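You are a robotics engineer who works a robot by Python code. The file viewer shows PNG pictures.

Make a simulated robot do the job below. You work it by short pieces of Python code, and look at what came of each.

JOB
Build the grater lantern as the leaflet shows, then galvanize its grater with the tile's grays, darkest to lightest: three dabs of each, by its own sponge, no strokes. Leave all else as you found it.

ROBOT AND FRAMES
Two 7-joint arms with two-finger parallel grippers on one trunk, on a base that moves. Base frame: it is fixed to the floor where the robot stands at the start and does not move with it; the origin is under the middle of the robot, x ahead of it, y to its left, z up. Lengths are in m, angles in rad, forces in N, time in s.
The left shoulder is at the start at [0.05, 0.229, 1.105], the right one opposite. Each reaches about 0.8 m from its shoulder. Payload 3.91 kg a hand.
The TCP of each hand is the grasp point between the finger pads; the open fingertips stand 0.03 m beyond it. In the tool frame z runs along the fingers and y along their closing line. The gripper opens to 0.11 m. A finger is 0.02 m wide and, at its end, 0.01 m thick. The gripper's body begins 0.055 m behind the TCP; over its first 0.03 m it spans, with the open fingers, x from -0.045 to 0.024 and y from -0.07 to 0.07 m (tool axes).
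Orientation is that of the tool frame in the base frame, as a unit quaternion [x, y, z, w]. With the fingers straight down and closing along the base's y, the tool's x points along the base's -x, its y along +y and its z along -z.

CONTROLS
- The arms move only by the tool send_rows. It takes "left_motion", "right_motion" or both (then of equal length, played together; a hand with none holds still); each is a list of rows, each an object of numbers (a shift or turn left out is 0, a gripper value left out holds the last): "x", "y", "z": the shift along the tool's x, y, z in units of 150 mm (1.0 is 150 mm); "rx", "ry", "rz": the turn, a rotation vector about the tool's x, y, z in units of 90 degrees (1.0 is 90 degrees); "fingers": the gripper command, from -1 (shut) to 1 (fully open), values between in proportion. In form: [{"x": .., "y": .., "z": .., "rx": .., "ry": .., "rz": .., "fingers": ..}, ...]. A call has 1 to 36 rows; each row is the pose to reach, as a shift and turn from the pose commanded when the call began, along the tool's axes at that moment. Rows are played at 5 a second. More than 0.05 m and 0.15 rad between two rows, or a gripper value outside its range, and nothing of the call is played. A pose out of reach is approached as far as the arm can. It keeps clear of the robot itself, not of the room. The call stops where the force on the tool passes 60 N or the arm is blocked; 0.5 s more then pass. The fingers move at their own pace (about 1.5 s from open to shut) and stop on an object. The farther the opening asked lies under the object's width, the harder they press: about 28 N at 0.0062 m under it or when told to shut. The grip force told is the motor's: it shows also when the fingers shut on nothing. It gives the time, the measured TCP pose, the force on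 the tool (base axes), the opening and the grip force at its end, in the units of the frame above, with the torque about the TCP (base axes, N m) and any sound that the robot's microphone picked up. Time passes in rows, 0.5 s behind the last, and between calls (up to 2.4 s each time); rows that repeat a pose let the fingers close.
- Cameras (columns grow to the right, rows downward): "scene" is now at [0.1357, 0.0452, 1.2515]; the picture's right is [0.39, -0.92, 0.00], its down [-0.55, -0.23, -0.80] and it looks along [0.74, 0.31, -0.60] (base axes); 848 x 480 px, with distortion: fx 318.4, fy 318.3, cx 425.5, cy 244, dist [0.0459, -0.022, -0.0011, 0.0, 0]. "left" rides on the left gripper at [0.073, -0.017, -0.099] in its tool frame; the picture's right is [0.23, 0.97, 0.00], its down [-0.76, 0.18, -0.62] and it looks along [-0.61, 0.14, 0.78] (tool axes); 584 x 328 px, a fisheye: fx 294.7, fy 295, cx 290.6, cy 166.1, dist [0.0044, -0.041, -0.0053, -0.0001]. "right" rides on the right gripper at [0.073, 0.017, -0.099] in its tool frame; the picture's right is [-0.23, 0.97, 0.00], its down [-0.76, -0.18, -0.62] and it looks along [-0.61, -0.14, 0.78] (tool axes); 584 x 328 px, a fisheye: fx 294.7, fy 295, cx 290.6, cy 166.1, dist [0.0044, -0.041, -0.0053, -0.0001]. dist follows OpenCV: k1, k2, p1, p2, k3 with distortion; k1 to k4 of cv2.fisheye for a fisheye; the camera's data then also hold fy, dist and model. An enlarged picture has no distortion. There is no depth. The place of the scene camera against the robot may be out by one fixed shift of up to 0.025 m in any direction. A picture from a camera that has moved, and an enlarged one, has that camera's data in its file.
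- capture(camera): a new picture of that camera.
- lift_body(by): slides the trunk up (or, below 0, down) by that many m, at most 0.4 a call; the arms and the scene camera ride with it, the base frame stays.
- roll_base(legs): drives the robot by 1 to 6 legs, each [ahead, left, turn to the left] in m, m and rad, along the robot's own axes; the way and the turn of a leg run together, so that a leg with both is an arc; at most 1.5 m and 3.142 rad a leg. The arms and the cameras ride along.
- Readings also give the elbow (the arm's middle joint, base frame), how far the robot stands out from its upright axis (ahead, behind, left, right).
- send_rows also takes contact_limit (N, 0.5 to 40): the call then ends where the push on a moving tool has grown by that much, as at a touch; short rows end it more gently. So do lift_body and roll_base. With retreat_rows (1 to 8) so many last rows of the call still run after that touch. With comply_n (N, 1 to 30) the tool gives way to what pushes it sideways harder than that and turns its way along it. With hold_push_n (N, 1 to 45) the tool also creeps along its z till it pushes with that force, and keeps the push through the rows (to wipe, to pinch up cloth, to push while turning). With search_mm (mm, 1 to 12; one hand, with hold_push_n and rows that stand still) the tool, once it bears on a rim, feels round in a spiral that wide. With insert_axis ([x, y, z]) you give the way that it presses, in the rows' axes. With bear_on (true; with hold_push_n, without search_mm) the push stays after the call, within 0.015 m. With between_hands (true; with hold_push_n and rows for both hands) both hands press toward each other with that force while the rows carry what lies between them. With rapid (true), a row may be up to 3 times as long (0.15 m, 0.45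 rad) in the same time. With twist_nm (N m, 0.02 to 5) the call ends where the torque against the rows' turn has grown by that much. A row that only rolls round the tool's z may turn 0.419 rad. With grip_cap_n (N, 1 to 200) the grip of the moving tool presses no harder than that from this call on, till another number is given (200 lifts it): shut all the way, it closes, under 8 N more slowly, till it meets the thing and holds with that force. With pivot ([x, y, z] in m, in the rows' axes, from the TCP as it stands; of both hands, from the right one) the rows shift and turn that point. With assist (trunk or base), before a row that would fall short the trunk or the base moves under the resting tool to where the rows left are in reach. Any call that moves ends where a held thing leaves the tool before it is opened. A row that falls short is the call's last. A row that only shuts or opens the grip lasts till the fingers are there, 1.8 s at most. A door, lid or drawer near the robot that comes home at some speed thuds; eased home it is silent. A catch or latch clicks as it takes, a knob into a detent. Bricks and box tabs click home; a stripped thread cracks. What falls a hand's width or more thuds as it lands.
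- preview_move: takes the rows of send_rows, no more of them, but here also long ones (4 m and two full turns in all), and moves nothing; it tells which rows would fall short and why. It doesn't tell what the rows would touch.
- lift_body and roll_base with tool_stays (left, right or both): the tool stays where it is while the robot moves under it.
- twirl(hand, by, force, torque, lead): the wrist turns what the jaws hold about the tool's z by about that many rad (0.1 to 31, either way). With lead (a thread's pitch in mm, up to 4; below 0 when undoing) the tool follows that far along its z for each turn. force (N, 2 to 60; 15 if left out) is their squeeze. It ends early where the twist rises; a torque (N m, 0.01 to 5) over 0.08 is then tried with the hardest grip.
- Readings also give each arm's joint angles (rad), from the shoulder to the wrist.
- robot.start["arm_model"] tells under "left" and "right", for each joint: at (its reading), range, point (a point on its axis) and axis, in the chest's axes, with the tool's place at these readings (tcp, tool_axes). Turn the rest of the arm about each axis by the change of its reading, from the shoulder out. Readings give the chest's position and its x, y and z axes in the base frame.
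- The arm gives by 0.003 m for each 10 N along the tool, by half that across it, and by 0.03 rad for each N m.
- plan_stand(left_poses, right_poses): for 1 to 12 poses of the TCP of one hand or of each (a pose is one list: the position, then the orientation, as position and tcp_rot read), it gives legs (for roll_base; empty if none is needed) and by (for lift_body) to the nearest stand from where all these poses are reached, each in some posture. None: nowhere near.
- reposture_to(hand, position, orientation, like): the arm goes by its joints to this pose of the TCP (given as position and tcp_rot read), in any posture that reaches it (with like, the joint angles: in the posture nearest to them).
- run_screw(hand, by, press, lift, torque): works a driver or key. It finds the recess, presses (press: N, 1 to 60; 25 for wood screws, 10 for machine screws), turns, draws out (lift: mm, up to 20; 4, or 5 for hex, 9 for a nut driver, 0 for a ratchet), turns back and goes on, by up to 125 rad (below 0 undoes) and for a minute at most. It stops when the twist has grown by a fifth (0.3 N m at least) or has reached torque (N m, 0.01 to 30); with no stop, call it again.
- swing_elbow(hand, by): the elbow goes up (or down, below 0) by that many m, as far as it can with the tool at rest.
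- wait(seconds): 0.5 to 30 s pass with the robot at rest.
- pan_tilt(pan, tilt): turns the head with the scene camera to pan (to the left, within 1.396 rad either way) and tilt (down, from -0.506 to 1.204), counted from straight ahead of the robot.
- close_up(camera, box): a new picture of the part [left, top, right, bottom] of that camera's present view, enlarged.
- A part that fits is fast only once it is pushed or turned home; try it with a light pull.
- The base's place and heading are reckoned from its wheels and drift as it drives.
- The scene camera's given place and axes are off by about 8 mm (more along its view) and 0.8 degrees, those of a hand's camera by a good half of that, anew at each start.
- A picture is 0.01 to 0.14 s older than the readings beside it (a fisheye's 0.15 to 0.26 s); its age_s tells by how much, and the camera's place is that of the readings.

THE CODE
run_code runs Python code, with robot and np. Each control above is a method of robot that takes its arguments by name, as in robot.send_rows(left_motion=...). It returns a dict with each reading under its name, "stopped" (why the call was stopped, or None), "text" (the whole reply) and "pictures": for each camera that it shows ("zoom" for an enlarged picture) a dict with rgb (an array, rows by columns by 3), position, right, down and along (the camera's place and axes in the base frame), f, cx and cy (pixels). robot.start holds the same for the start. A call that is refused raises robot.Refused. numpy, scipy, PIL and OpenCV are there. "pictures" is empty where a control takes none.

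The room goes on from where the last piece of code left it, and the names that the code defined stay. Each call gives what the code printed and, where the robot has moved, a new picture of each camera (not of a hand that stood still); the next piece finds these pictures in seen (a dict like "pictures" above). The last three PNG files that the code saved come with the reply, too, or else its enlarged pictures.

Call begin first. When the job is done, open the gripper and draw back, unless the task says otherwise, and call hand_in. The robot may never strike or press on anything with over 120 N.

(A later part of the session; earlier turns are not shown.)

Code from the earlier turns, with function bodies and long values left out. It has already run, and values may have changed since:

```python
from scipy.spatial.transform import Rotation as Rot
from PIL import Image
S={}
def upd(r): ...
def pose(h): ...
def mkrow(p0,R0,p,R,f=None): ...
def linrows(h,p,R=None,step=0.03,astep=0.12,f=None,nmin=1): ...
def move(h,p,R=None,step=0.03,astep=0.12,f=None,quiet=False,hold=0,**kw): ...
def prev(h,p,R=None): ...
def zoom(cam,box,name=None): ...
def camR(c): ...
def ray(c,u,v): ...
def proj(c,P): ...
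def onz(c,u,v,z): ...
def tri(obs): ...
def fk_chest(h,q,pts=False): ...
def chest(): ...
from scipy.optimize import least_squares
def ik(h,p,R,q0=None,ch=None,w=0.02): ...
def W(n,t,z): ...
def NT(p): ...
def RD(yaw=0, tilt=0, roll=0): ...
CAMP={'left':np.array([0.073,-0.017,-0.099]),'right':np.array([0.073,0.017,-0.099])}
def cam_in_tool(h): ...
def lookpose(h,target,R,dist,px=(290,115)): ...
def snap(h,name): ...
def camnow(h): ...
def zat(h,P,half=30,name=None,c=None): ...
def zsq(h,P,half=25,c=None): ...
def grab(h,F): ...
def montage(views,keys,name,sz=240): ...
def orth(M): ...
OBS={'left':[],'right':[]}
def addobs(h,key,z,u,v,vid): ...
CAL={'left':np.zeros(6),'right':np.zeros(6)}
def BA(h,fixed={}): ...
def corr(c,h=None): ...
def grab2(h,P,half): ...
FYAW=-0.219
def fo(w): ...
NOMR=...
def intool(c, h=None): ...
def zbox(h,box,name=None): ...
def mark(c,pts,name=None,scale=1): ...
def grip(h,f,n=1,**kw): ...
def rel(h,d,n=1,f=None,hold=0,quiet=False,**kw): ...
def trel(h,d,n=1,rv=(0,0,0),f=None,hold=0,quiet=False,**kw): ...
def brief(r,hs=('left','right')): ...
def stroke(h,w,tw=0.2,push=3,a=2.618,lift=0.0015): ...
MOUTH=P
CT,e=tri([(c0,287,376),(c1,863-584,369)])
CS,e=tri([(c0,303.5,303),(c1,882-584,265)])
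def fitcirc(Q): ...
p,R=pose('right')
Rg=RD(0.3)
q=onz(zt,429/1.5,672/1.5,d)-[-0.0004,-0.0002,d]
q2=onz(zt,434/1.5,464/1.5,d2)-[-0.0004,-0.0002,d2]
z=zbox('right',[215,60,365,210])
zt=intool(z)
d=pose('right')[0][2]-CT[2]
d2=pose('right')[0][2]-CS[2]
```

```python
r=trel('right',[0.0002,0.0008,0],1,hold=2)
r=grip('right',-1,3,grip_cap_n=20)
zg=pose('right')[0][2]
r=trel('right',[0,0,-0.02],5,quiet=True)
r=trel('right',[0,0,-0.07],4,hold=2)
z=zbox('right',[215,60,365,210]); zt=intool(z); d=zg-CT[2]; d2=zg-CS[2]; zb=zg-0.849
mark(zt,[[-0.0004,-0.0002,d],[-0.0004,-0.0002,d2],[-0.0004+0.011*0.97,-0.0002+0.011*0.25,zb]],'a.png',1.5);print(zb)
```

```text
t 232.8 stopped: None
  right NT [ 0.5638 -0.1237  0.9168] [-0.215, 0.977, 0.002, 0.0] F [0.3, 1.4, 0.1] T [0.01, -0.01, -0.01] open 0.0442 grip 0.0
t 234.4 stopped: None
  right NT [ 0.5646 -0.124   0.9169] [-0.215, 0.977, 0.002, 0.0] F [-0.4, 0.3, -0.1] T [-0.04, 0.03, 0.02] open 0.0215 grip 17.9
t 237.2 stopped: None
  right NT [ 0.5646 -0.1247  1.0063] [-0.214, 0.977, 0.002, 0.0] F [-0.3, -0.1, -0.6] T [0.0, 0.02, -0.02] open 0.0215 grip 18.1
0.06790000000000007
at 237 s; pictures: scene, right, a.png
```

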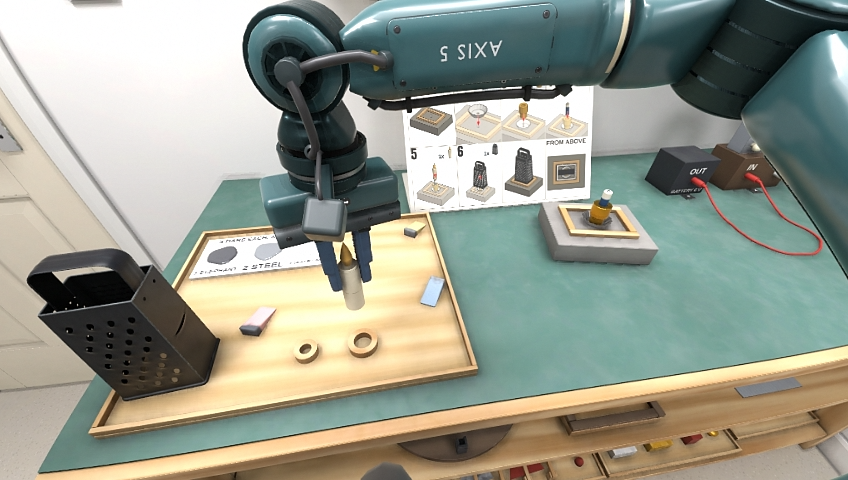

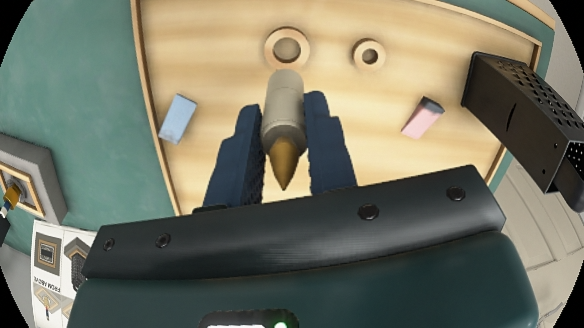

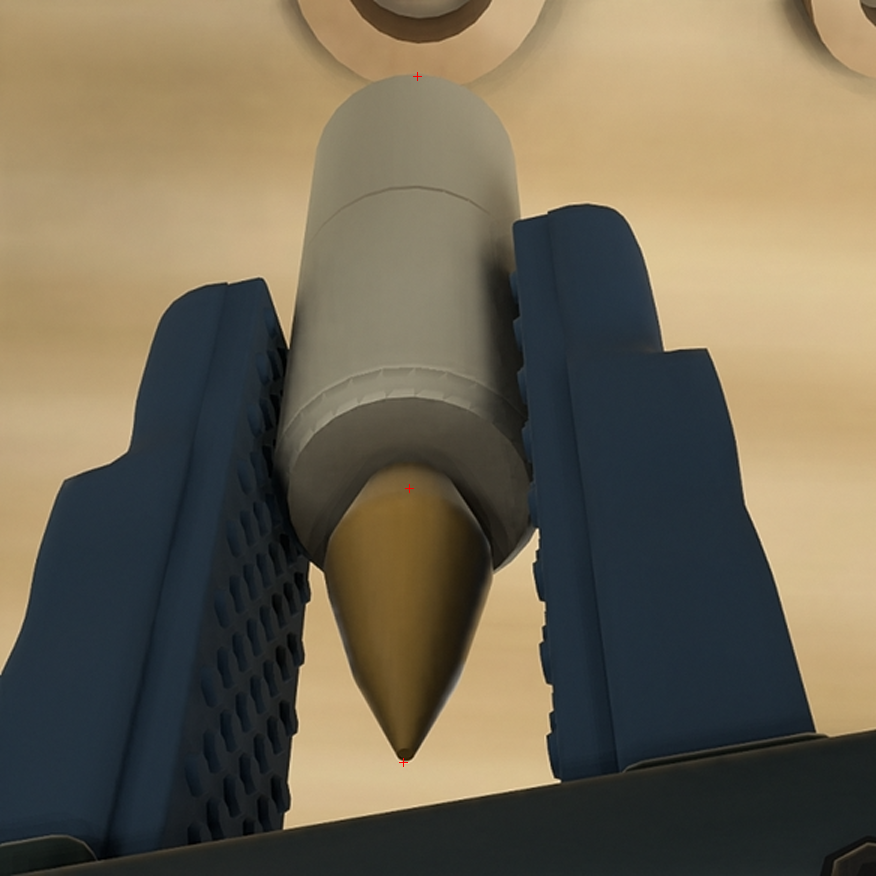

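```python
r=move('right',W(0.58,-0.15,1.055),RD(0.1),quiet=True)
R=RD(FYAW)
r=move('right',W(0.7462,-0.565,1.055),R,hold=3)
r=move('right',W(0.7462,-0.565,1.053),R,hold=3)
z=zbox('right',[245,20,325,100]); zt=intool(z); p,R=pose('right'); d=p[2]-0.9525; dm=p[2]-MOUTH[2]
mark(zt,[[-0.0004,-0.0002,d],[-0.0004,-0.0002,dm]],'a.png',1.5);print(d,proj(zt,[[-0.0004,-0.0002,d],[-0.0004,-0.0002,dm]])*1.5,R.apply([0,0,1]))
```

```text
t 242.0 stopped: None
  right NT [ 0.7449 -0.564   1.0569] [0.04, 0.999, -0.003, 0.005] F [-0.2, -0.9, 0.5] T [0.04, 0.01, 0.0] open 0.0215 grip 18.4
t 242.8 stopped: None
  right NT [ 0.7465 -0.5652  1.0539] [0.044, 0.999, 0.001, 0.0] F [-0.2, -0.2, 0.3] T [0.0, 0.03, -0.02] open 0.0215 grip 17.9
0.10140000000000005 [[455.3593 548.3031]
 [458.1026 420.6267]] [ 0.0001  0.002  -1.    ]
at 243 s; pictures: scene, right, a.png
```

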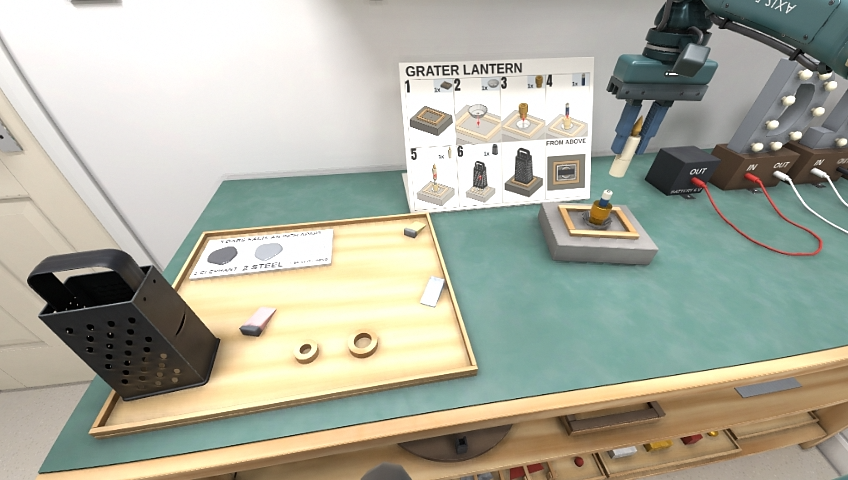

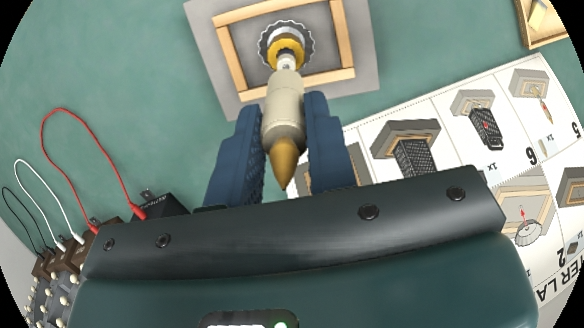

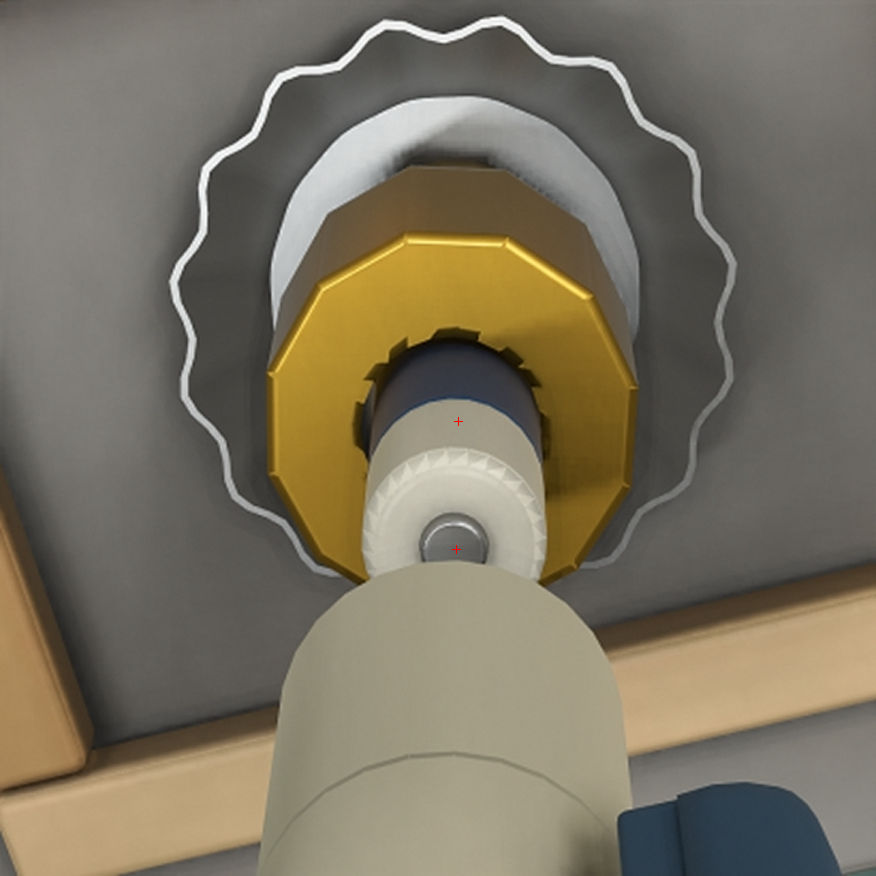

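```python
r=trel('right',[0,0,0.027],5,hold=3)
z=zbox('right',[245,35,325,115],'a.png')
r=trel('right',[0,0,0.042],28,contact_limit=4,hold=2)
z=zbox('scene',[570,150,650,230],'b.png')
```

```text
t 244.5 stopped: None
  right NT [ 0.7465 -0.5637  1.0266] [0.044, 0.999, 0.001, 0.0] F [0.6, -0.3, -0.5] T [-0.02, 0.01, 0.02] open 0.0215 grip 18.2
t 250.1 stopped: stopped in row 25 (right hand): the force on the tool changed by as much as was asked; the commanded pose now lies on the row's line, as far along as the tool got
  right NT [ 0.7452 -0.5647  0.9918] [0.046, 0.999, 0.0, -0.001] F [-0.9, -0.4, 1.1] T [-0.02, -0.03, -0.02] open 0.0215 grip 17.4
  > heard: snap
at 250 s; pictures: scene, right, a.png, b.png
```

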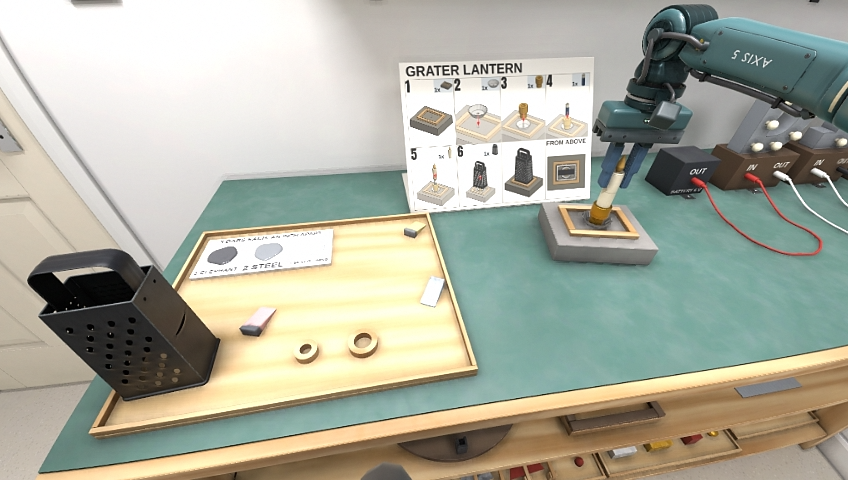

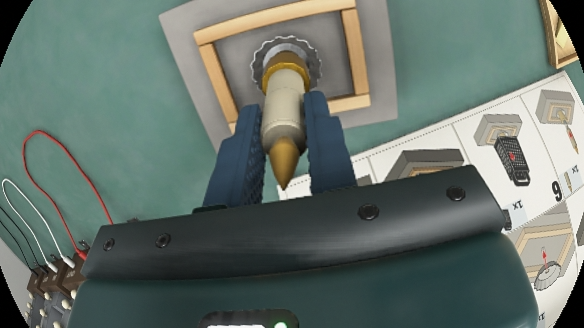

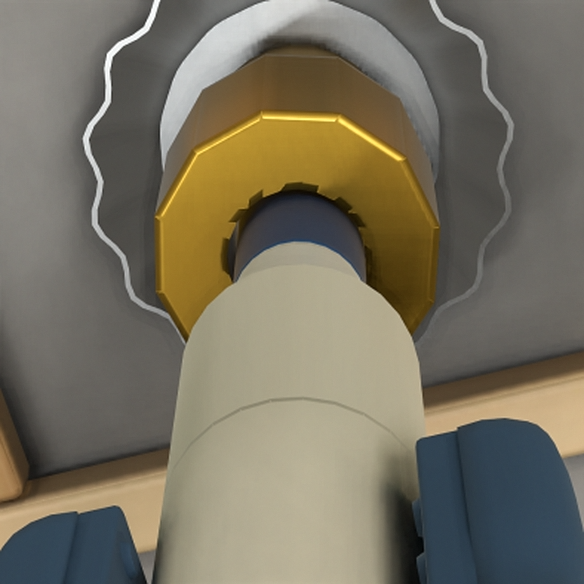

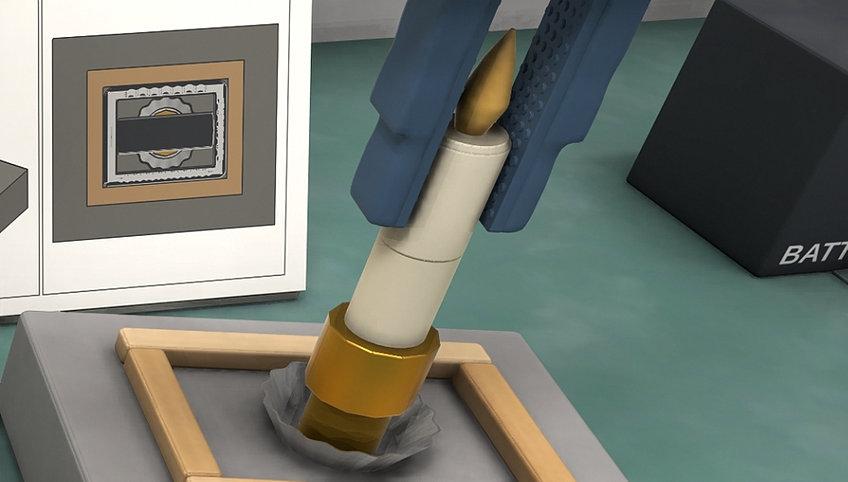

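```python
r=trel('right',[0,0,0.007],10,contact_limit=10,hold=1)
r=upd(robot.wait(seconds=0.6)); brief(r,('right',)); print(r.get('right_mean force'))
z=zbox('scene',[570,150,650,230],'a.png')
r=trel('right',[0,0,-0.005],10,contact_limit=5,hold=2)
r=upd(robot.wait(seconds=0.6)); brief(r,('right',)); print(r.get('right_mean force'))
z=zbox('scene',[570,150,650,230],'b.png')
```

```text
t 252.5 stopped: stopped in row 9 (right hand): the force on the tool changed by as much as was asked; the commanded pose now lies on the row's line, as far along as the tool got
  right NT [ 0.7452 -0.5646  0.9918] [0.046, 0.999, 0.0, -0.001] F [-0.1, -0.3, 2.8] T [0.0, 0.01, 0.02] open 0.0215 grip 17.9
t 253.1 stopped: None
  right NT [ 0.7452 -0.5646  0.9918] [0.046, 0.999, 0.0, -0.001] F [1.1, -1.3, 2.0] T [-0.01, -0.02, -0.04] open 0.0215 grip 17.7
[-0.26, -0.81, 2.64]
t 255.2 stopped: stopped in row 8 (right hand): the force on the tool changed by as much as was asked; the commanded pose now lies on the row's line, as far along as the tool got
  right NT [ 0.7452 -0.5646  0.9918] [0.046, 0.999, 0.0, -0.001] F [-0.2, -0.7, -1.0] T [-0.01, 0.0, -0.01] open 0.0215 grip 18.0
t 255.8 stopped: None
  right NT [ 0.7452 -0.5646  0.9919] [0.046, 0.999, 0.0, -0.001] F [-1.1, 0.2, -0.4] T [-0.03, -0.04, -0.01] open 0.0215 grip 17.9
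[-0.48, -0.79, -0.47]
at 256 s; pictures: scene, a.png, b.png
```

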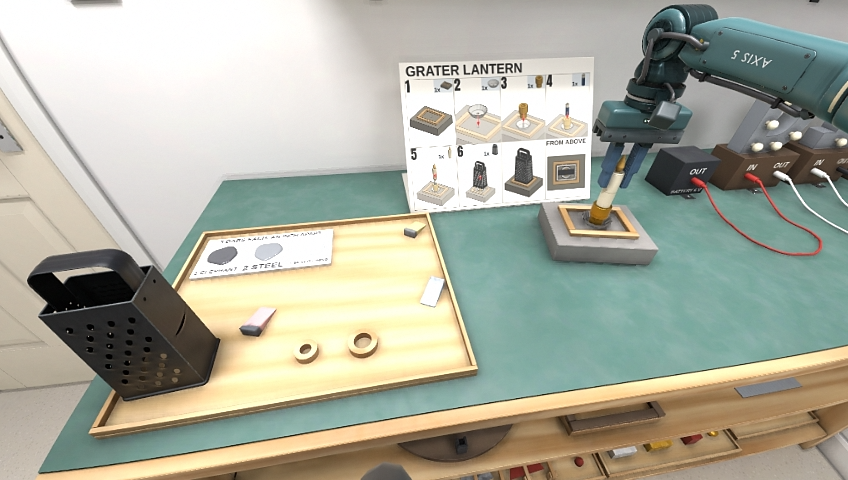

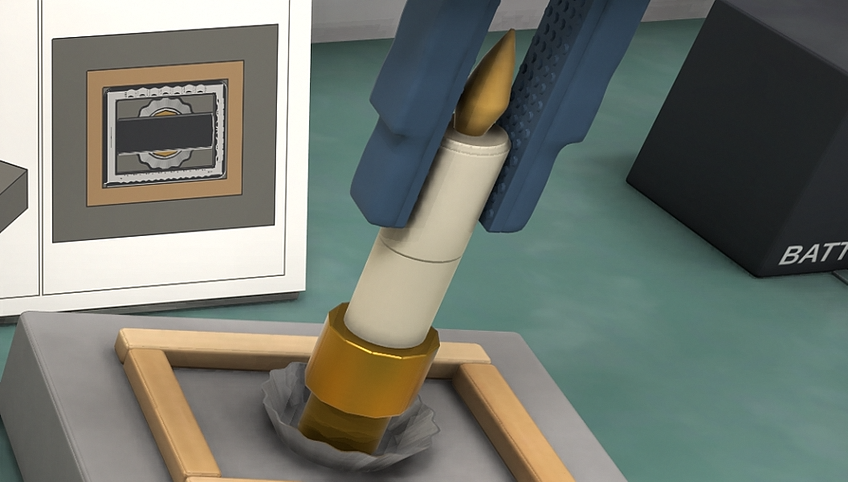

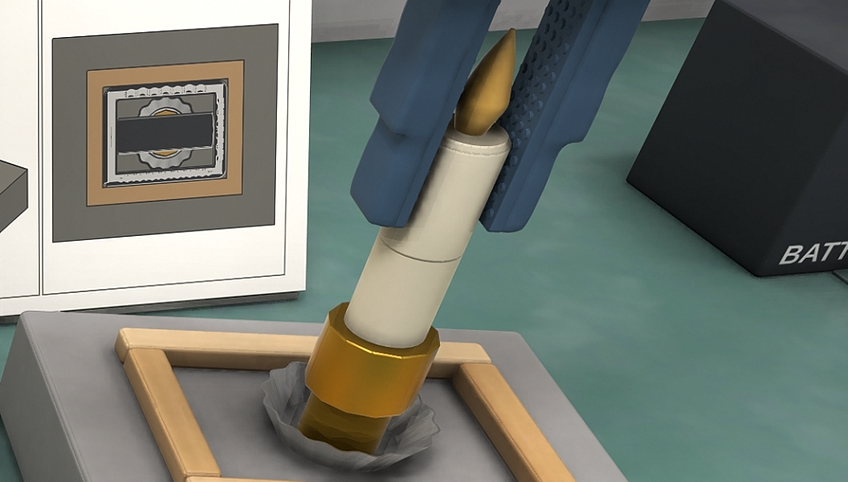

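```python
r=trel('right',[0,0,0],1,f=fo(0.06),hold=2)
r=trel('right',[0,0,-0.085],4,quiet=True)
r=move('right',W(0.52,-0.5,1.09),RD(-0.1))
z=zbox('scene',[560,150,660,250],'b.png')
r=upd(robot.pan_tilt(pan=-0.1,tilt=0.0)); su=camnow('scene')
```

```text
t 257.2 stopped: None
  right NT [ 0.7457 -0.5641  0.9927] [0.046, 0.999, 0.0, -0.001] F [0.5, -0.4, -0.3] T [-0.02, -0.03, 0.01] open 0.0598 grip 0.1
t 260.6 stopped: None
  right NT [ 0.5181 -0.5012  1.0922] [-0.021, 1.0, 0.0, 0.0] F [-0.5, 0.5, -0.7] T [-0.01, -0.01, 0.02] open 0.0598 grip 0.0
at 262 s; pictures: scene, right, b.png
```

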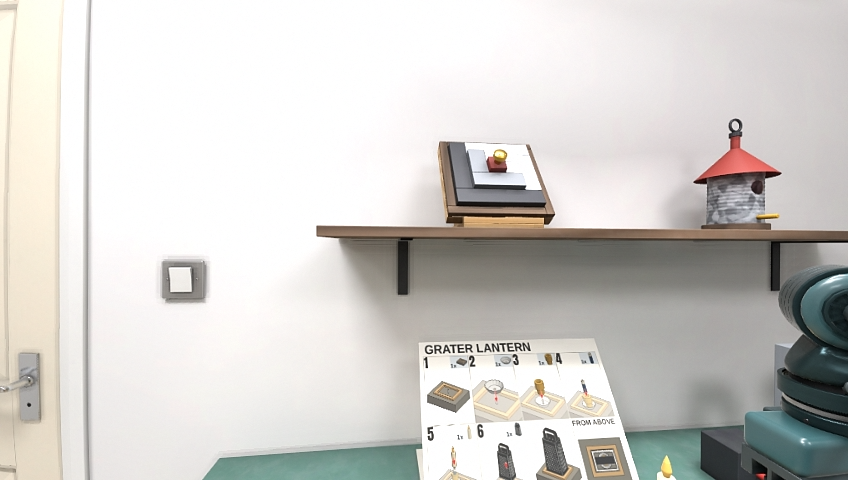

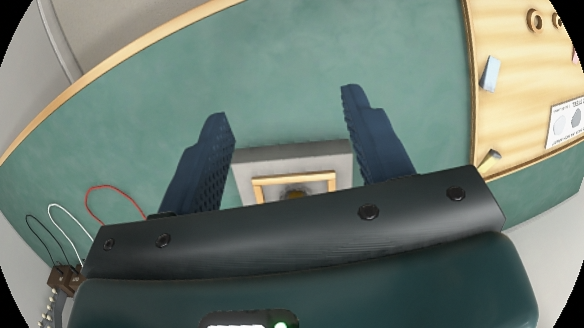

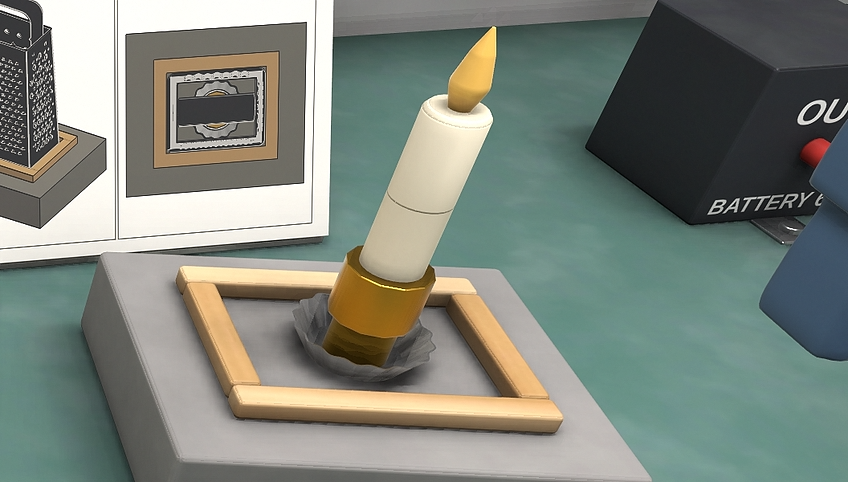

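```python
r=upd(robot.lift_body(by=0.14)); brief(r); print(S['chest position'],S['trunk travel left (down, up)'])
su2=camnow('scene'); Image.fromarray(su2['rgb']).save('a.png')
r=upd(robot.pan_tilt(pan=0.25,tilt=0.75))
```

```text
t 264.3 stopped: None
  left NT [0.4688 0.2401 1.2686] [-0.068, 0.998, 0.001, 0.0] F [-0.5, -0.3, -1.3] T [0.0, 0.01, 0.0] open 0.1102 grip 0.0
  right NT [ 0.5177 -0.5005  1.2308] [-0.02, 1.0, -0.001, -0.001] F [0.0, 0.1, 0.5] T [-0.03, 0.03, -0.03] open 0.0598 grip 0.1
[0.1989, -0.1383, 1.2386] [-0.461, 0.042]
at 266 s; pictures: scene, right, left, a.png
```

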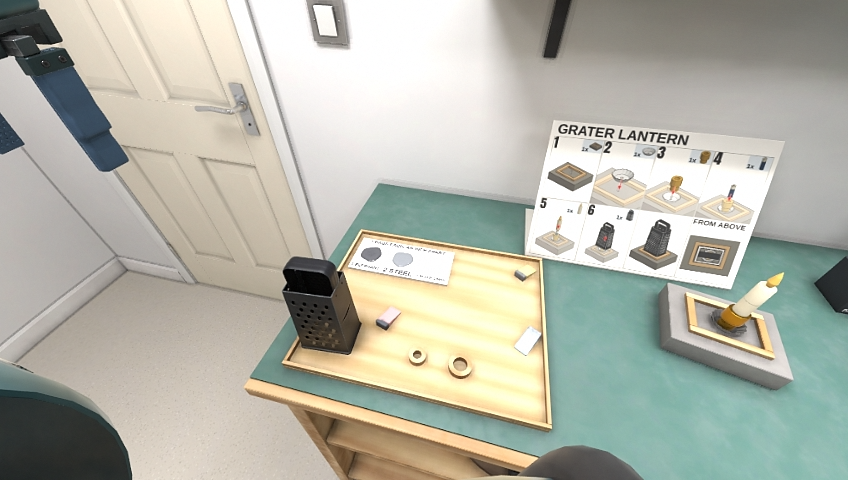

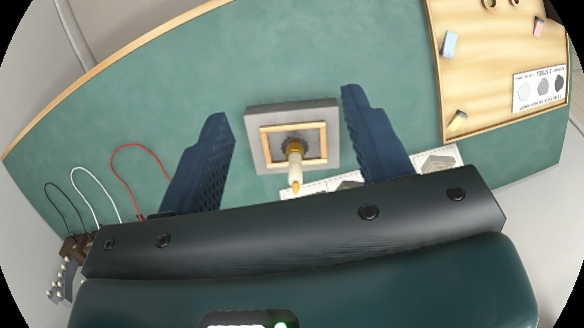

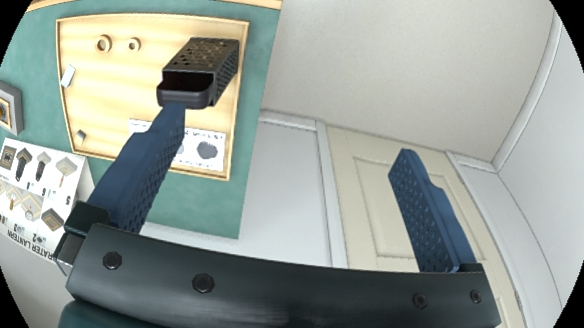

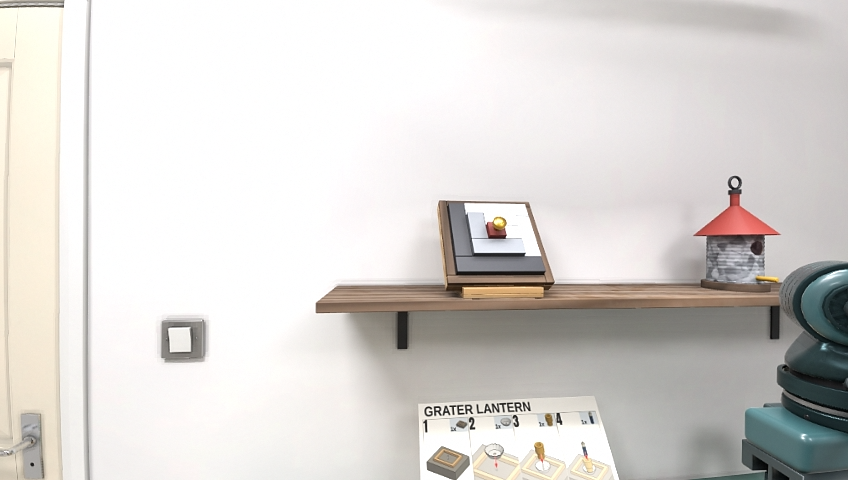

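```python
print(NT(tri([(su,317,226),(su2,316,303)])[0]),NT(tri([(su,779,218),(su2,778,281)])[0]))
sc=seen['scene']; print('grater',NT(onz(sc,298,347,0.852)),NT(onz(sc,350,354,0.852)),NT(onz(sc,362,324,0.852)))
G0=W(0.56,0.105,0.97)
gv=[]
for yaw,tilt,dist in [(0,0,0.3),(-0.9,0,0.3),(-1.6,0,0.3),(-0.6,-0.4,0.3)]:
    p=lookpose('left',G0,RD(yaw,tilt),dist,(290,105)); e=ik('left',p,RD(yaw,tilt));print(NT(p),e[:3])
```

```text
[ 0.9151 -0.0378  1.3603] [ 0.9594 -1.0017  1.3837]
grater [0.5398 0.1555 0.852 ] [0.5498 0.061  0.852 ] [0.6109 0.0645 0.852 ]
[0.5018 0.0917 1.1391] (array([-0.4451,  2.1329,  0.6401,  2.2864, -1.1062,  1.3366, -2.1855]), np.float64(8.163493628244479e-06), np.float64(4.12609268999218e-05))
[0.5134 0.1423 1.1391] (array([-1.1519,  1.8516,  1.4554,  2.2501, -1.3315,  1.7483, -3.002 ]), np.float64(0.011140030642342019), np.float64(0.08379446974488261))
[0.5484 0.1636 1.1391] (array([-1.1519,  2.0632,  1.4009,  2.3989, -1.5245,  1.7744, -3.002 ]), np.float64(0.08059833429068859), np.float64(0.5564630373826076))
[0.5626 0.0871 1.1484] (array([-0.8505,  2.43  ,  0.8958,  1.8246, -0.9841,  1.7001, -2.8842]), np.float64(2.213629955736422e-05), np.float64(0.0001663409803629577))
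at 266 s; pictures: none, as the robot has not moved
```

```python
G0=W(0.565,0.11,0.97)
gv=[]
for yaw,tilt,dist in [(-0.45,0,0.3),(0.5,0,0.3),(1.4,0,0.3),(0.6,-0.4,0.3)]:
    p=lookpose('left',G0,RD(yaw,tilt),dist,(290,105)); e=ik('left',p,RD(yaw,tilt));print(NT(p),e[:3])
    r=move('left',p,RD(yaw,tilt),hold=3)
    gv.append(zsq('left',G0,100))
Image.fromarray(np.hstack([gv[0]['rgb'],gv[1]['rgb']])).save('a.png');Image.fromarray(np.hstack([gv[2]['rgb'],gv[3]['rgb']])).save('b.png')
```

```text
[0.5068 0.1233 1.1391] (array([-0.3998,  2.0298,  0.5841,  2.2521, -1.1546,  1.4146, -2.7239]), np.float64(4.655572852520545e-06), np.float64(6.174521042654239e-05))
t 267.8 stopped: None
  left NT [0.508  0.1213 1.1407] [0.159, 0.987, -0.001, 0.0] F [0.0, 0.4, -1.2] T [0.04, -0.01, -0.02] open 0.1102 grip 0.1
[0.5203 0.0704 1.1391] (array([-0.5478,  2.2255,  0.7214,  2.2269, -1.0887,  1.2942, -1.6564]), np.float64(8.483694503097735e-06), np.float64(4.8449495646139376e-05))
t 270.0 stopped: None
  left NT [0.519  0.0713 1.1371] [-0.315, 0.949, -0.001, 0.001] F [-0.2, -0.2, -0.2] T [0.0, -0.01, 0.01] open 0.1102 grip 0.0
[0.5682 0.0504 1.1391] (array([-0.7147,  2.3499,  0.8304,  2.0425, -1.0802,  1.2853, -0.7843]), np.float64(1.305303750648627e-05), np.float64(7.675791091092522e-05))
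t 272.3 stopped: None
  left NT [0.5687 0.0513 1.14  ] [-0.695, 0.719, 0.003, -0.001] F [-0.1, 0.6, 0.9] T [0.0, 0.01, -0.04] open 0.1102 grip 0.1
[0.5826 0.1059 1.1484] (array([-0.7538,  2.3037,  0.6882,  1.7029, -0.7102,  1.4923, -2.0384]), np.float64(1.4322074801693464e-05), np.float64(0.00010013448651426589))
t 274.7 stopped: None
  left NT [0.5826 0.1049 1.1474] [-0.351, 0.916, -0.074, -0.182] F [0.0, 0.2, -0.7] T [-0.03, 0.02, -0.01] open 0.1102 grip 0.0
at 275 s; pictures: scene, left, a.png, b.png
```

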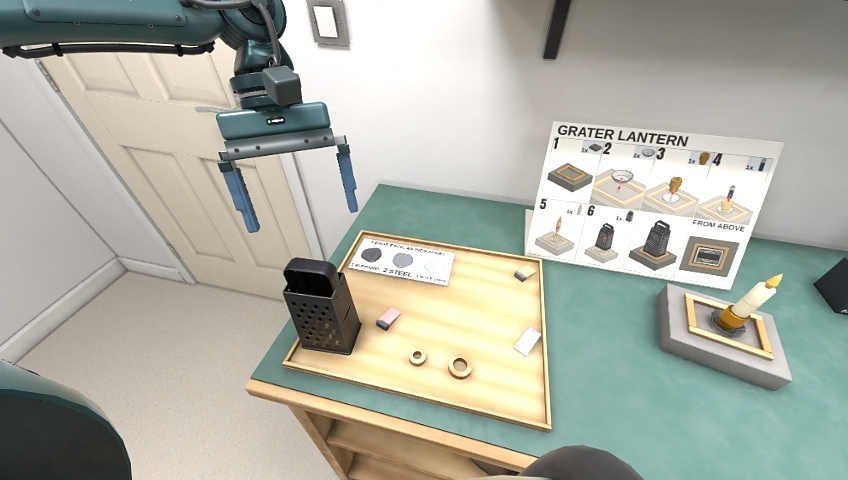

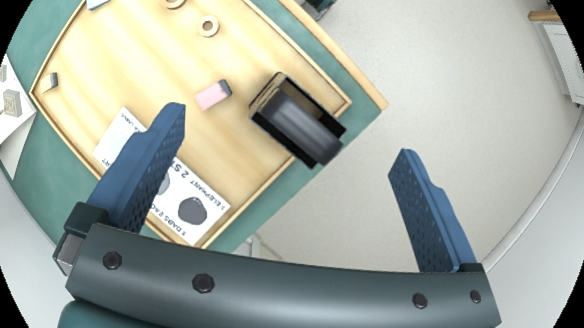

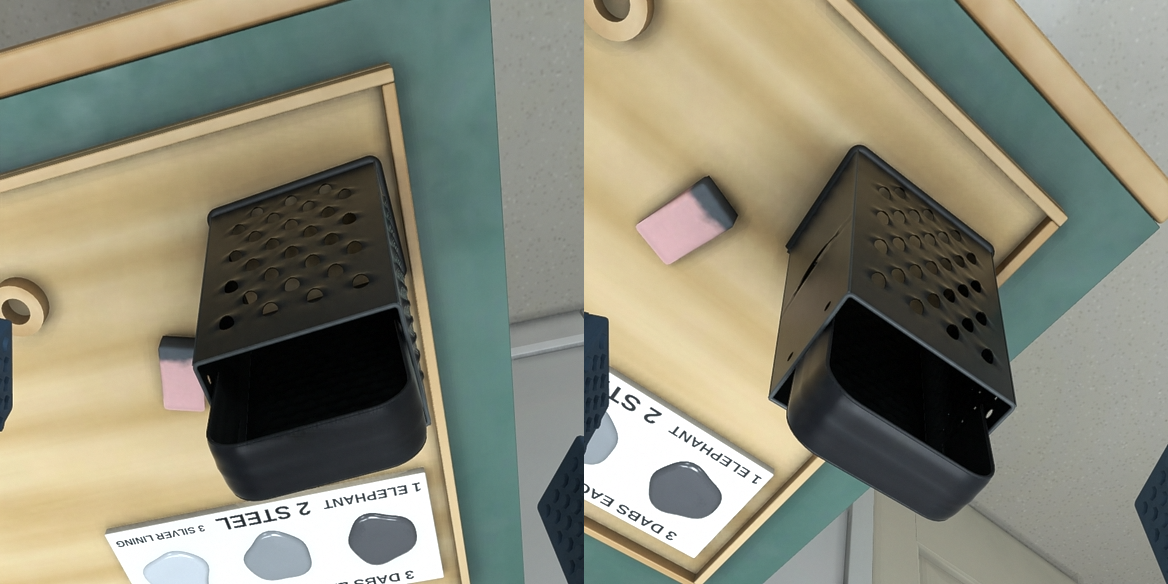

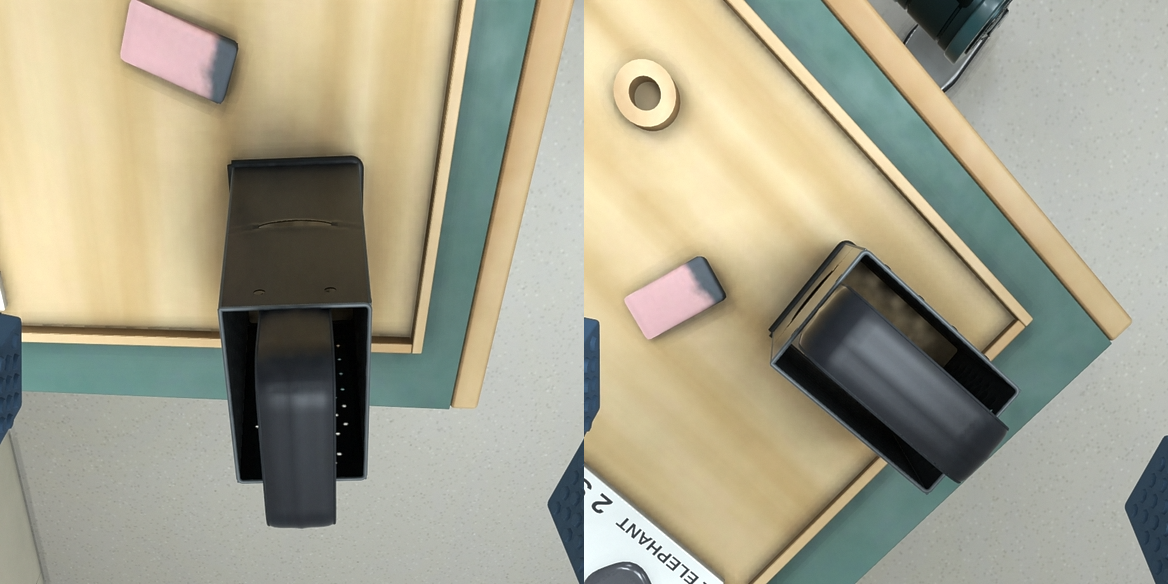

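```python
pk=[dict(NR=(193,365),NL=(400,304),tc=(392,64),pk1=(164,410)),
dict(NR=(266,292),NL=(431,405),FR=(185,399),tc=(484,221),tb=(576,226),pk1=(52,225),pk2=(84,265)),
dict(NR=(371,303),FR=(219,307),FL=(237,482),NL=(367,478),tc=(421,353),tb=(451,408),pk2=(120,58)),
dict(NR=(281,250),FR=(186,364),FL=(343,492),NL=(435,389),tc=(447,322),tb=(527,343),pk1=(39,300),pk2=(63,340))]
OBS['left']=[]
for i,(z,p_) in enumerate(zip(gv,pk)):
    for k,(u,v) in p_.items(): addobs('left',k,z,u,v,i)
PL=BA('left')
GC=(PL['NR']+PL['NL']+PL['FR']+PL['FL'])/4; print('top centre',NT(GC),np.linalg.norm(PL['NR']-PL['NL']),np.linalg.norm(PL['NR']-PL['FR']))
d=NT(PL['NL']-PL['NR']+PL['FL']-PL['FR']);GY=np.arctan2(-d[0],d[1]);print(GY); d=NT(PL['FR']-PL['NR']+PL['FL']-PL['NL']);print(np.arctan2(d[1],d[0]))
g=[corr(z) for z in gv]
print('bot NR',NT(tri([(g[0],208,213),(g[1],276,145),(g[2],361,157),(g[3],263,241)])[0]))
print('bot NL',NT(tri([(g[0],377,156),(g[1],410,248)])[0]))
print('bot FR',NT(tri([(g[1],202,248),(g[2],229,163),(g[3],185,331)])[0]))
c=camnow('left'); w=S['left_opening']/2
z=zbox('left',[150,80,430,200]); zt=intool(z); mark(zt,[[sx*0.0094,sy*w,0.03] for sx in(-1,1) for sy in(-1,1)],'a.png',2);
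```

```text
cal [-0.0037 -0.007   0.0006  0.0173 -0.0031  0.0036] sd [0.0009 0.0014 0.0039 0.0022 0.0027 0.0034] cost 53.002900799078745 n 28
FL [0.5904 0.1542 0.9981] [0.0008 0.0012 0.0024]
FR [0.5974 0.0786 0.9984] [0.0009 0.0008 0.0022]
NL [0.5384 0.1493 0.9985] [0.0008 0.0009 0.0021]
NR [0.5454 0.0741 0.9984] [0.0007 0.0009 0.0021]
pk1 [0.6483 0.0039 0.842 ] [0.0017 0.0017 0.0039]
pk2 [0.6547 0.0277 0.8443] [0.0017 0.0014 0.0039]
tb [0.4622 0.2184 0.8291] [0.002  0.0017 0.0041]
tc [0.4923 0.1705 0.8475] [0.0014 0.0011 0.0037]
[[ 0.0001  0.0001 -0.001  -0.0001 -0.     -0.0009]
 [-0.     -0.0002  0.0008  0.0005  0.0006  0.0004]
 [-0.0001  0.0004 -0.0007 -0.0002 -0.0004  0.    ]
 [-0.     -0.0003  0.0008 -0.0001 -0.0001  0.0005]]
top centre [0.5679 0.1141 0.9984] 0.07553429296287477 0.052250396734967584
0.09297347381379223
0.09076915954297939
bot NR [0.5383 0.0664 0.8416]
bot NL [0.5323 0.1579 0.8328]
bot FR [0.6037 0.0708 0.8445]
at 275 s; pictures: a.png
```

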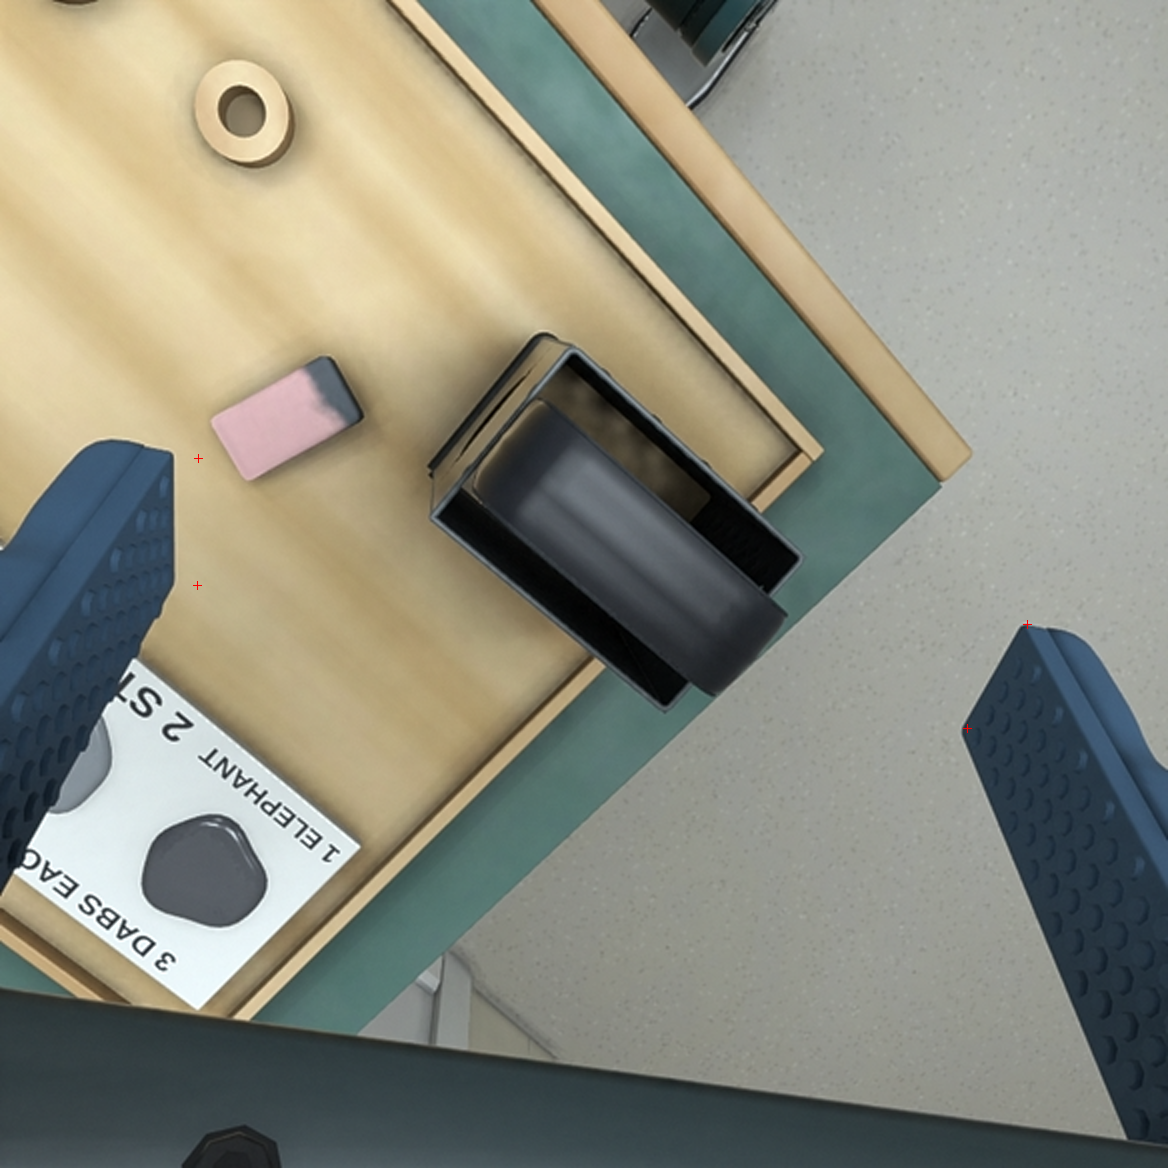

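```python
FING={'left':[],'right':[]}
def addfing(h,z,u,v,P):
    o,d=ray(z,u,v); FING[h].append((orth(camR(z['main'])).T@d,np.array(P)))
w=0.0554
for (u,v),P in [((174,453),(0.0094,-w,0.03)),((174,583),(-0.0094,-w,0.03)),((1025,626),(0.0094,w,0.03)),((962,729),(-0.0094,w,0.03))]: addfing('left',z,u/2-.25,v/2-.25,P)
def BA(h,zfix={}):
    ob=OBS[h]; keys=sorted({o[0] for o in ob}); vids=sorted({o[1] for o in ob})
    P0=[]
    for k in keys:
        A=np.zeros((3,3));b=np.zeros(3)
        for o in ob:
            if o[0]==k:
                d=o[3]@o[4];M=np.eye(3)-np.outer(d,d);A+=M;b+=M@o[2]
        P0.append(np.linalg.lstsq(A,b,rcond=None)[0])
    def res(x):
        cal=x[:6];P=x[6:6+3*len(keys)].reshape(-1,3);nv=x[6+3*len(keys):].reshape(-1,6); out=[]
        for k,vid,pos,Rm,d in ob:
            e=nv[vids.index(vid)]
            o=pos+Rm@cal[:3]+e[:3]; dd=Rot.from_rotvec(e[3:]).apply(Rm@Rot.from_rotvec(cal[3:]).apply(d))
            q=P[keys.index(k)]-o; out.append(np.cross(q,dd)/(0.002*np.linalg.norm(q)))
        for d,Pt in FING[h]:
            out.append(np.cross(Pt-CAMP[h]-NOMR[h]@cal[:3],NOMR[h]@Rot.from_rotvec(cal[3:]).apply(d))/0.0004)
        out+= [cal[:3]/0.004,cal[3:]/0.007,nv[:,:3].ravel()/0.001,nv[:,3:].ravel()/0.001]
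        for k,zz in zfix.items():
            if k in keys: out.append([(P[keys.index(k)][2]-zz)/0.002])
        return np.concatenate(out)
    s=least_squares(res,np.r_[np.zeros(6),np.ravel(P0),np.zeros(6*len(vids))],x_scale=0.001)
    cov=np.linalg.inv(s.jac.T@s.jac); sd=np.sqrt(np.diag(cov))
    print('cal',s.x[:6],'sd',sd[:6],'cost',2*s.cost,'n',len(ob)*2-3*len(keys))
    P={k:s.x[6+3*i:9+3*i] for i,k in enumerate(keys)}
    for i,k in enumerate(keys): print(k,NT(P[k]),sd[6+3*i:9+3*i])
    print(s.x[6+3*len(keys):].reshape(-1,6))
    CAL[h]=s.x[:6]; return P
PL=BA('left')
PL=BA('left',dict(tc=0.858,pk1=0.853,pk2=0.853))
for z_ in gv:
    print(z_['main']['position'])
```

```text
cal [-0.0019 -0.0076  0.003   0.014  -0.0039  0.002 ] sd [0.0006 0.0006 0.0006 0.0037 0.0034 0.0029] cost 23.889744181852116 n 28
FL [0.5893 0.1545 0.9997] [0.0008 0.0015 0.0029]
FR [0.5964 0.0801 0.9993] [0.0008 0.0008 0.0021]
NL [0.538  0.1498 0.9996] [0.0007 0.0009 0.0019]
NR [0.545  0.0756 0.9993] [0.0007 0.0007 0.0018]
pk1 [0.6467 0.0066 0.8464] [0.0018 0.0014 0.0046]
pk2 [0.6532 0.03   0.848 ] [0.0016 0.0012 0.0046]
tb [0.4635 0.2172 0.8342] [0.0017 0.0021 0.005 ]
tc [0.4929 0.1705 0.8515] [0.0011 0.0012 0.0039]
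[[-0.0007 -0.0004 -0.0009 -0.      0.0002 -0.0001]
 [ 0.0002 -0.0001  0.0005  0.0002  0.0001 -0.    ]
 [ 0.0006  0.0011 -0.0001  0.0001 -0.0003 -0.    ]
 [-0.0001 -0.0006  0.0006 -0.0003  0.0001  0.    ]]
cal [-0.002  -0.0081  0.0031  0.0104 -0.0031  0.0017] sd [0.0006 0.0005 0.0006 0.003  0.0034 0.0029] cost 26.53462687194662 n 28
FL [0.5888 0.1539 1.0021] [0.0008 0.0014 0.0024]
FR [0.5959 0.0801 1.0015] [0.0008 0.0008 0.0016]
NL [0.538  0.1493 1.0018] [0.0007 0.0008 0.0012]
NR [0.545  0.0756 1.0014] [0.0007 0.0007 0.0012]
pk1 [0.6453 0.008  0.8525] [0.0013 0.0011 0.0017]
pk2 [0.652  0.0309 0.8528] [0.0011 0.0011 0.0018]
tb [0.4645 0.216  0.8392] [0.0015 0.002  0.0039]
tc [0.4936 0.1694 0.8571] [0.001  0.001  0.0016]
[[-0.0003 -0.0006 -0.0008 -0.0001  0.     -0.0002]
 [ 0.0005  0.0001  0.0006  0.0003 -0.     -0.    ]
 [ 0.0004  0.0015 -0.      0.0003 -0.0003 -0.    ]
 [-0.0005 -0.001   0.0006 -0.0005  0.0004  0.0001]]
[0.4123 0.1965 1.2381]
[0.4562 0.085  1.237 ]
[0.5714 0.0524 1.2384]
[0.5527 0.1528 1.2663]
at 275 s; pictures: none, as the robot has not moved
```

```python
GC=(PL['NR']+PL['NL']+PL['FR']+PL['FL'])/4; GY=0.093
prev('left',W(0.47,0.30,1.22),RD(0.2))
r=move('left',W(0.47,0.30,1.22),RD(0.2)); print(S['left_joint angles'])
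r=upd(robot.roll_base(legs=[[0,0.085,0]])); print(NT(chest()[0]),S['robot x, y, heading'])
r=upd(robot.pan_tilt(pan=0.3,tilt=0.75))
print(ik('right',[GC[0],GC[1],1.035],RD(GY)),ik('right',[GC[0],GC[1],1.15],RD(GY)))
p=lookpose('right',GC,RD(GY),0.25,(290,100)); print(NT(p))
prev('right',p,RD(GY))
```

```text
every row is in reach
t 277.4 stopped: None
  left NT [0.472  0.3015 1.2206] [-0.164, 0.986, -0.001, -0.002] F [-0.2, -0.6, -0.6] T [-0.04, -0.01, -0.01] open 0.1102 grip 0.0
[0.75, 1.782, -0.305, 1.941, -1.241, 1.934, -2.628]
[ 0.1775 -0.0783  1.2434] [0.1882, -0.0533, 0.139]
(array([ 1.6085, -0.3569, -1.6833,  1.0967, -1.4818,  1.4752, -1.7845]), np.float64(2.812395744997266e-05), np.float64(0.00016541600134548778), array([ 0.5307, -0.1092,  1.2519])) (array([ 1.915 , -0.3657, -1.6594,  1.037 , -1.1866,  1.5556, -1.8465]), np.float64(3.195208104168163e-05), np.float64(0.00019224657199340035), array([ 0.5135, -0.109 ,  1.337 ]))
[0.5338 0.1199 1.128 ]
every row is in reach
at 280 s; pictures: scene, right, left
```

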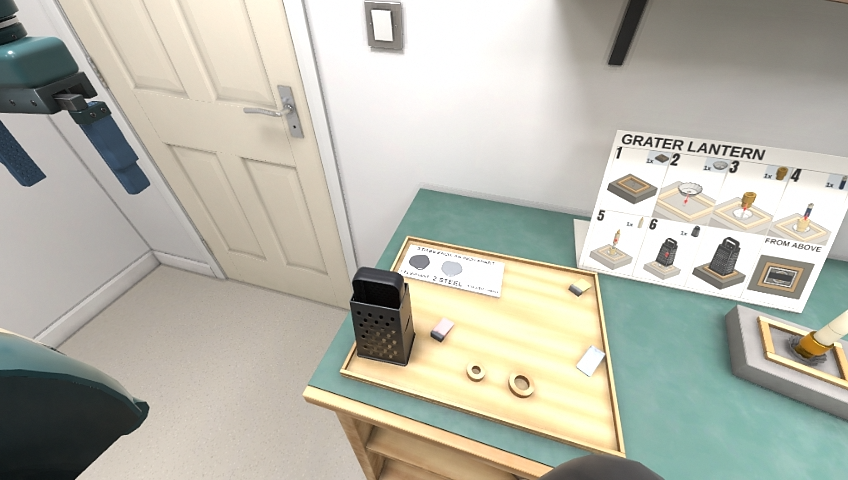

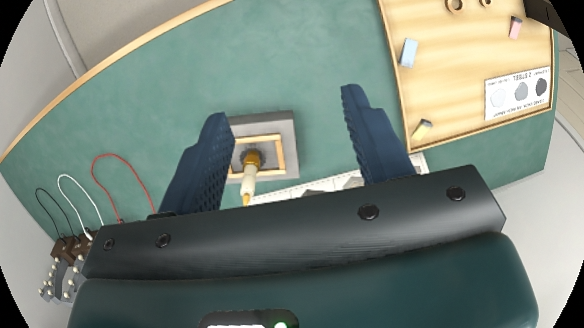

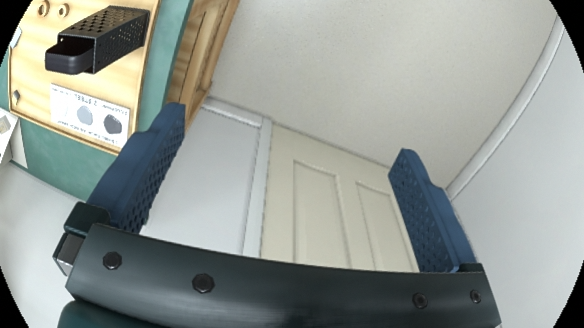

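```python
r=move('right',W(0.55,-0.1,1.17),RD(GY),f=1,quiet=True)
gv2=[]
for yaw in(1.1,GY):
    p=lookpose('right',GC,RD(yaw),0.24,(290,100))
    r=move('right',p,RD(yaw),hold=3)
    gv2.append(zsq('right',GC,85))
ims=[mark(corr(z),[PL[k] for k in('NR','NL','FR','FL')]) for z in gv2]
Image.fromarray(np.hstack(ims)).save('a.png')
```

```text
t 285.6 stopped: None
  right NT [0.5476 0.0945 1.1193] [-0.579, 0.816, 0.0, 0.002] F [-0.3, 0.3, -0.1] T [0.01, -0.02, 0.01] open 0.1099 grip 0.0
t 288.1 stopped: None
  right NT [0.5385 0.1173 1.1196] [-0.116, 0.993, 0.0, 0.002] F [-0.7, -0.2, 0.1] T [0.02, -0.01, -0.03] open 0.1099 grip 0.1
at 288 s; pictures: scene, right, a.png
```

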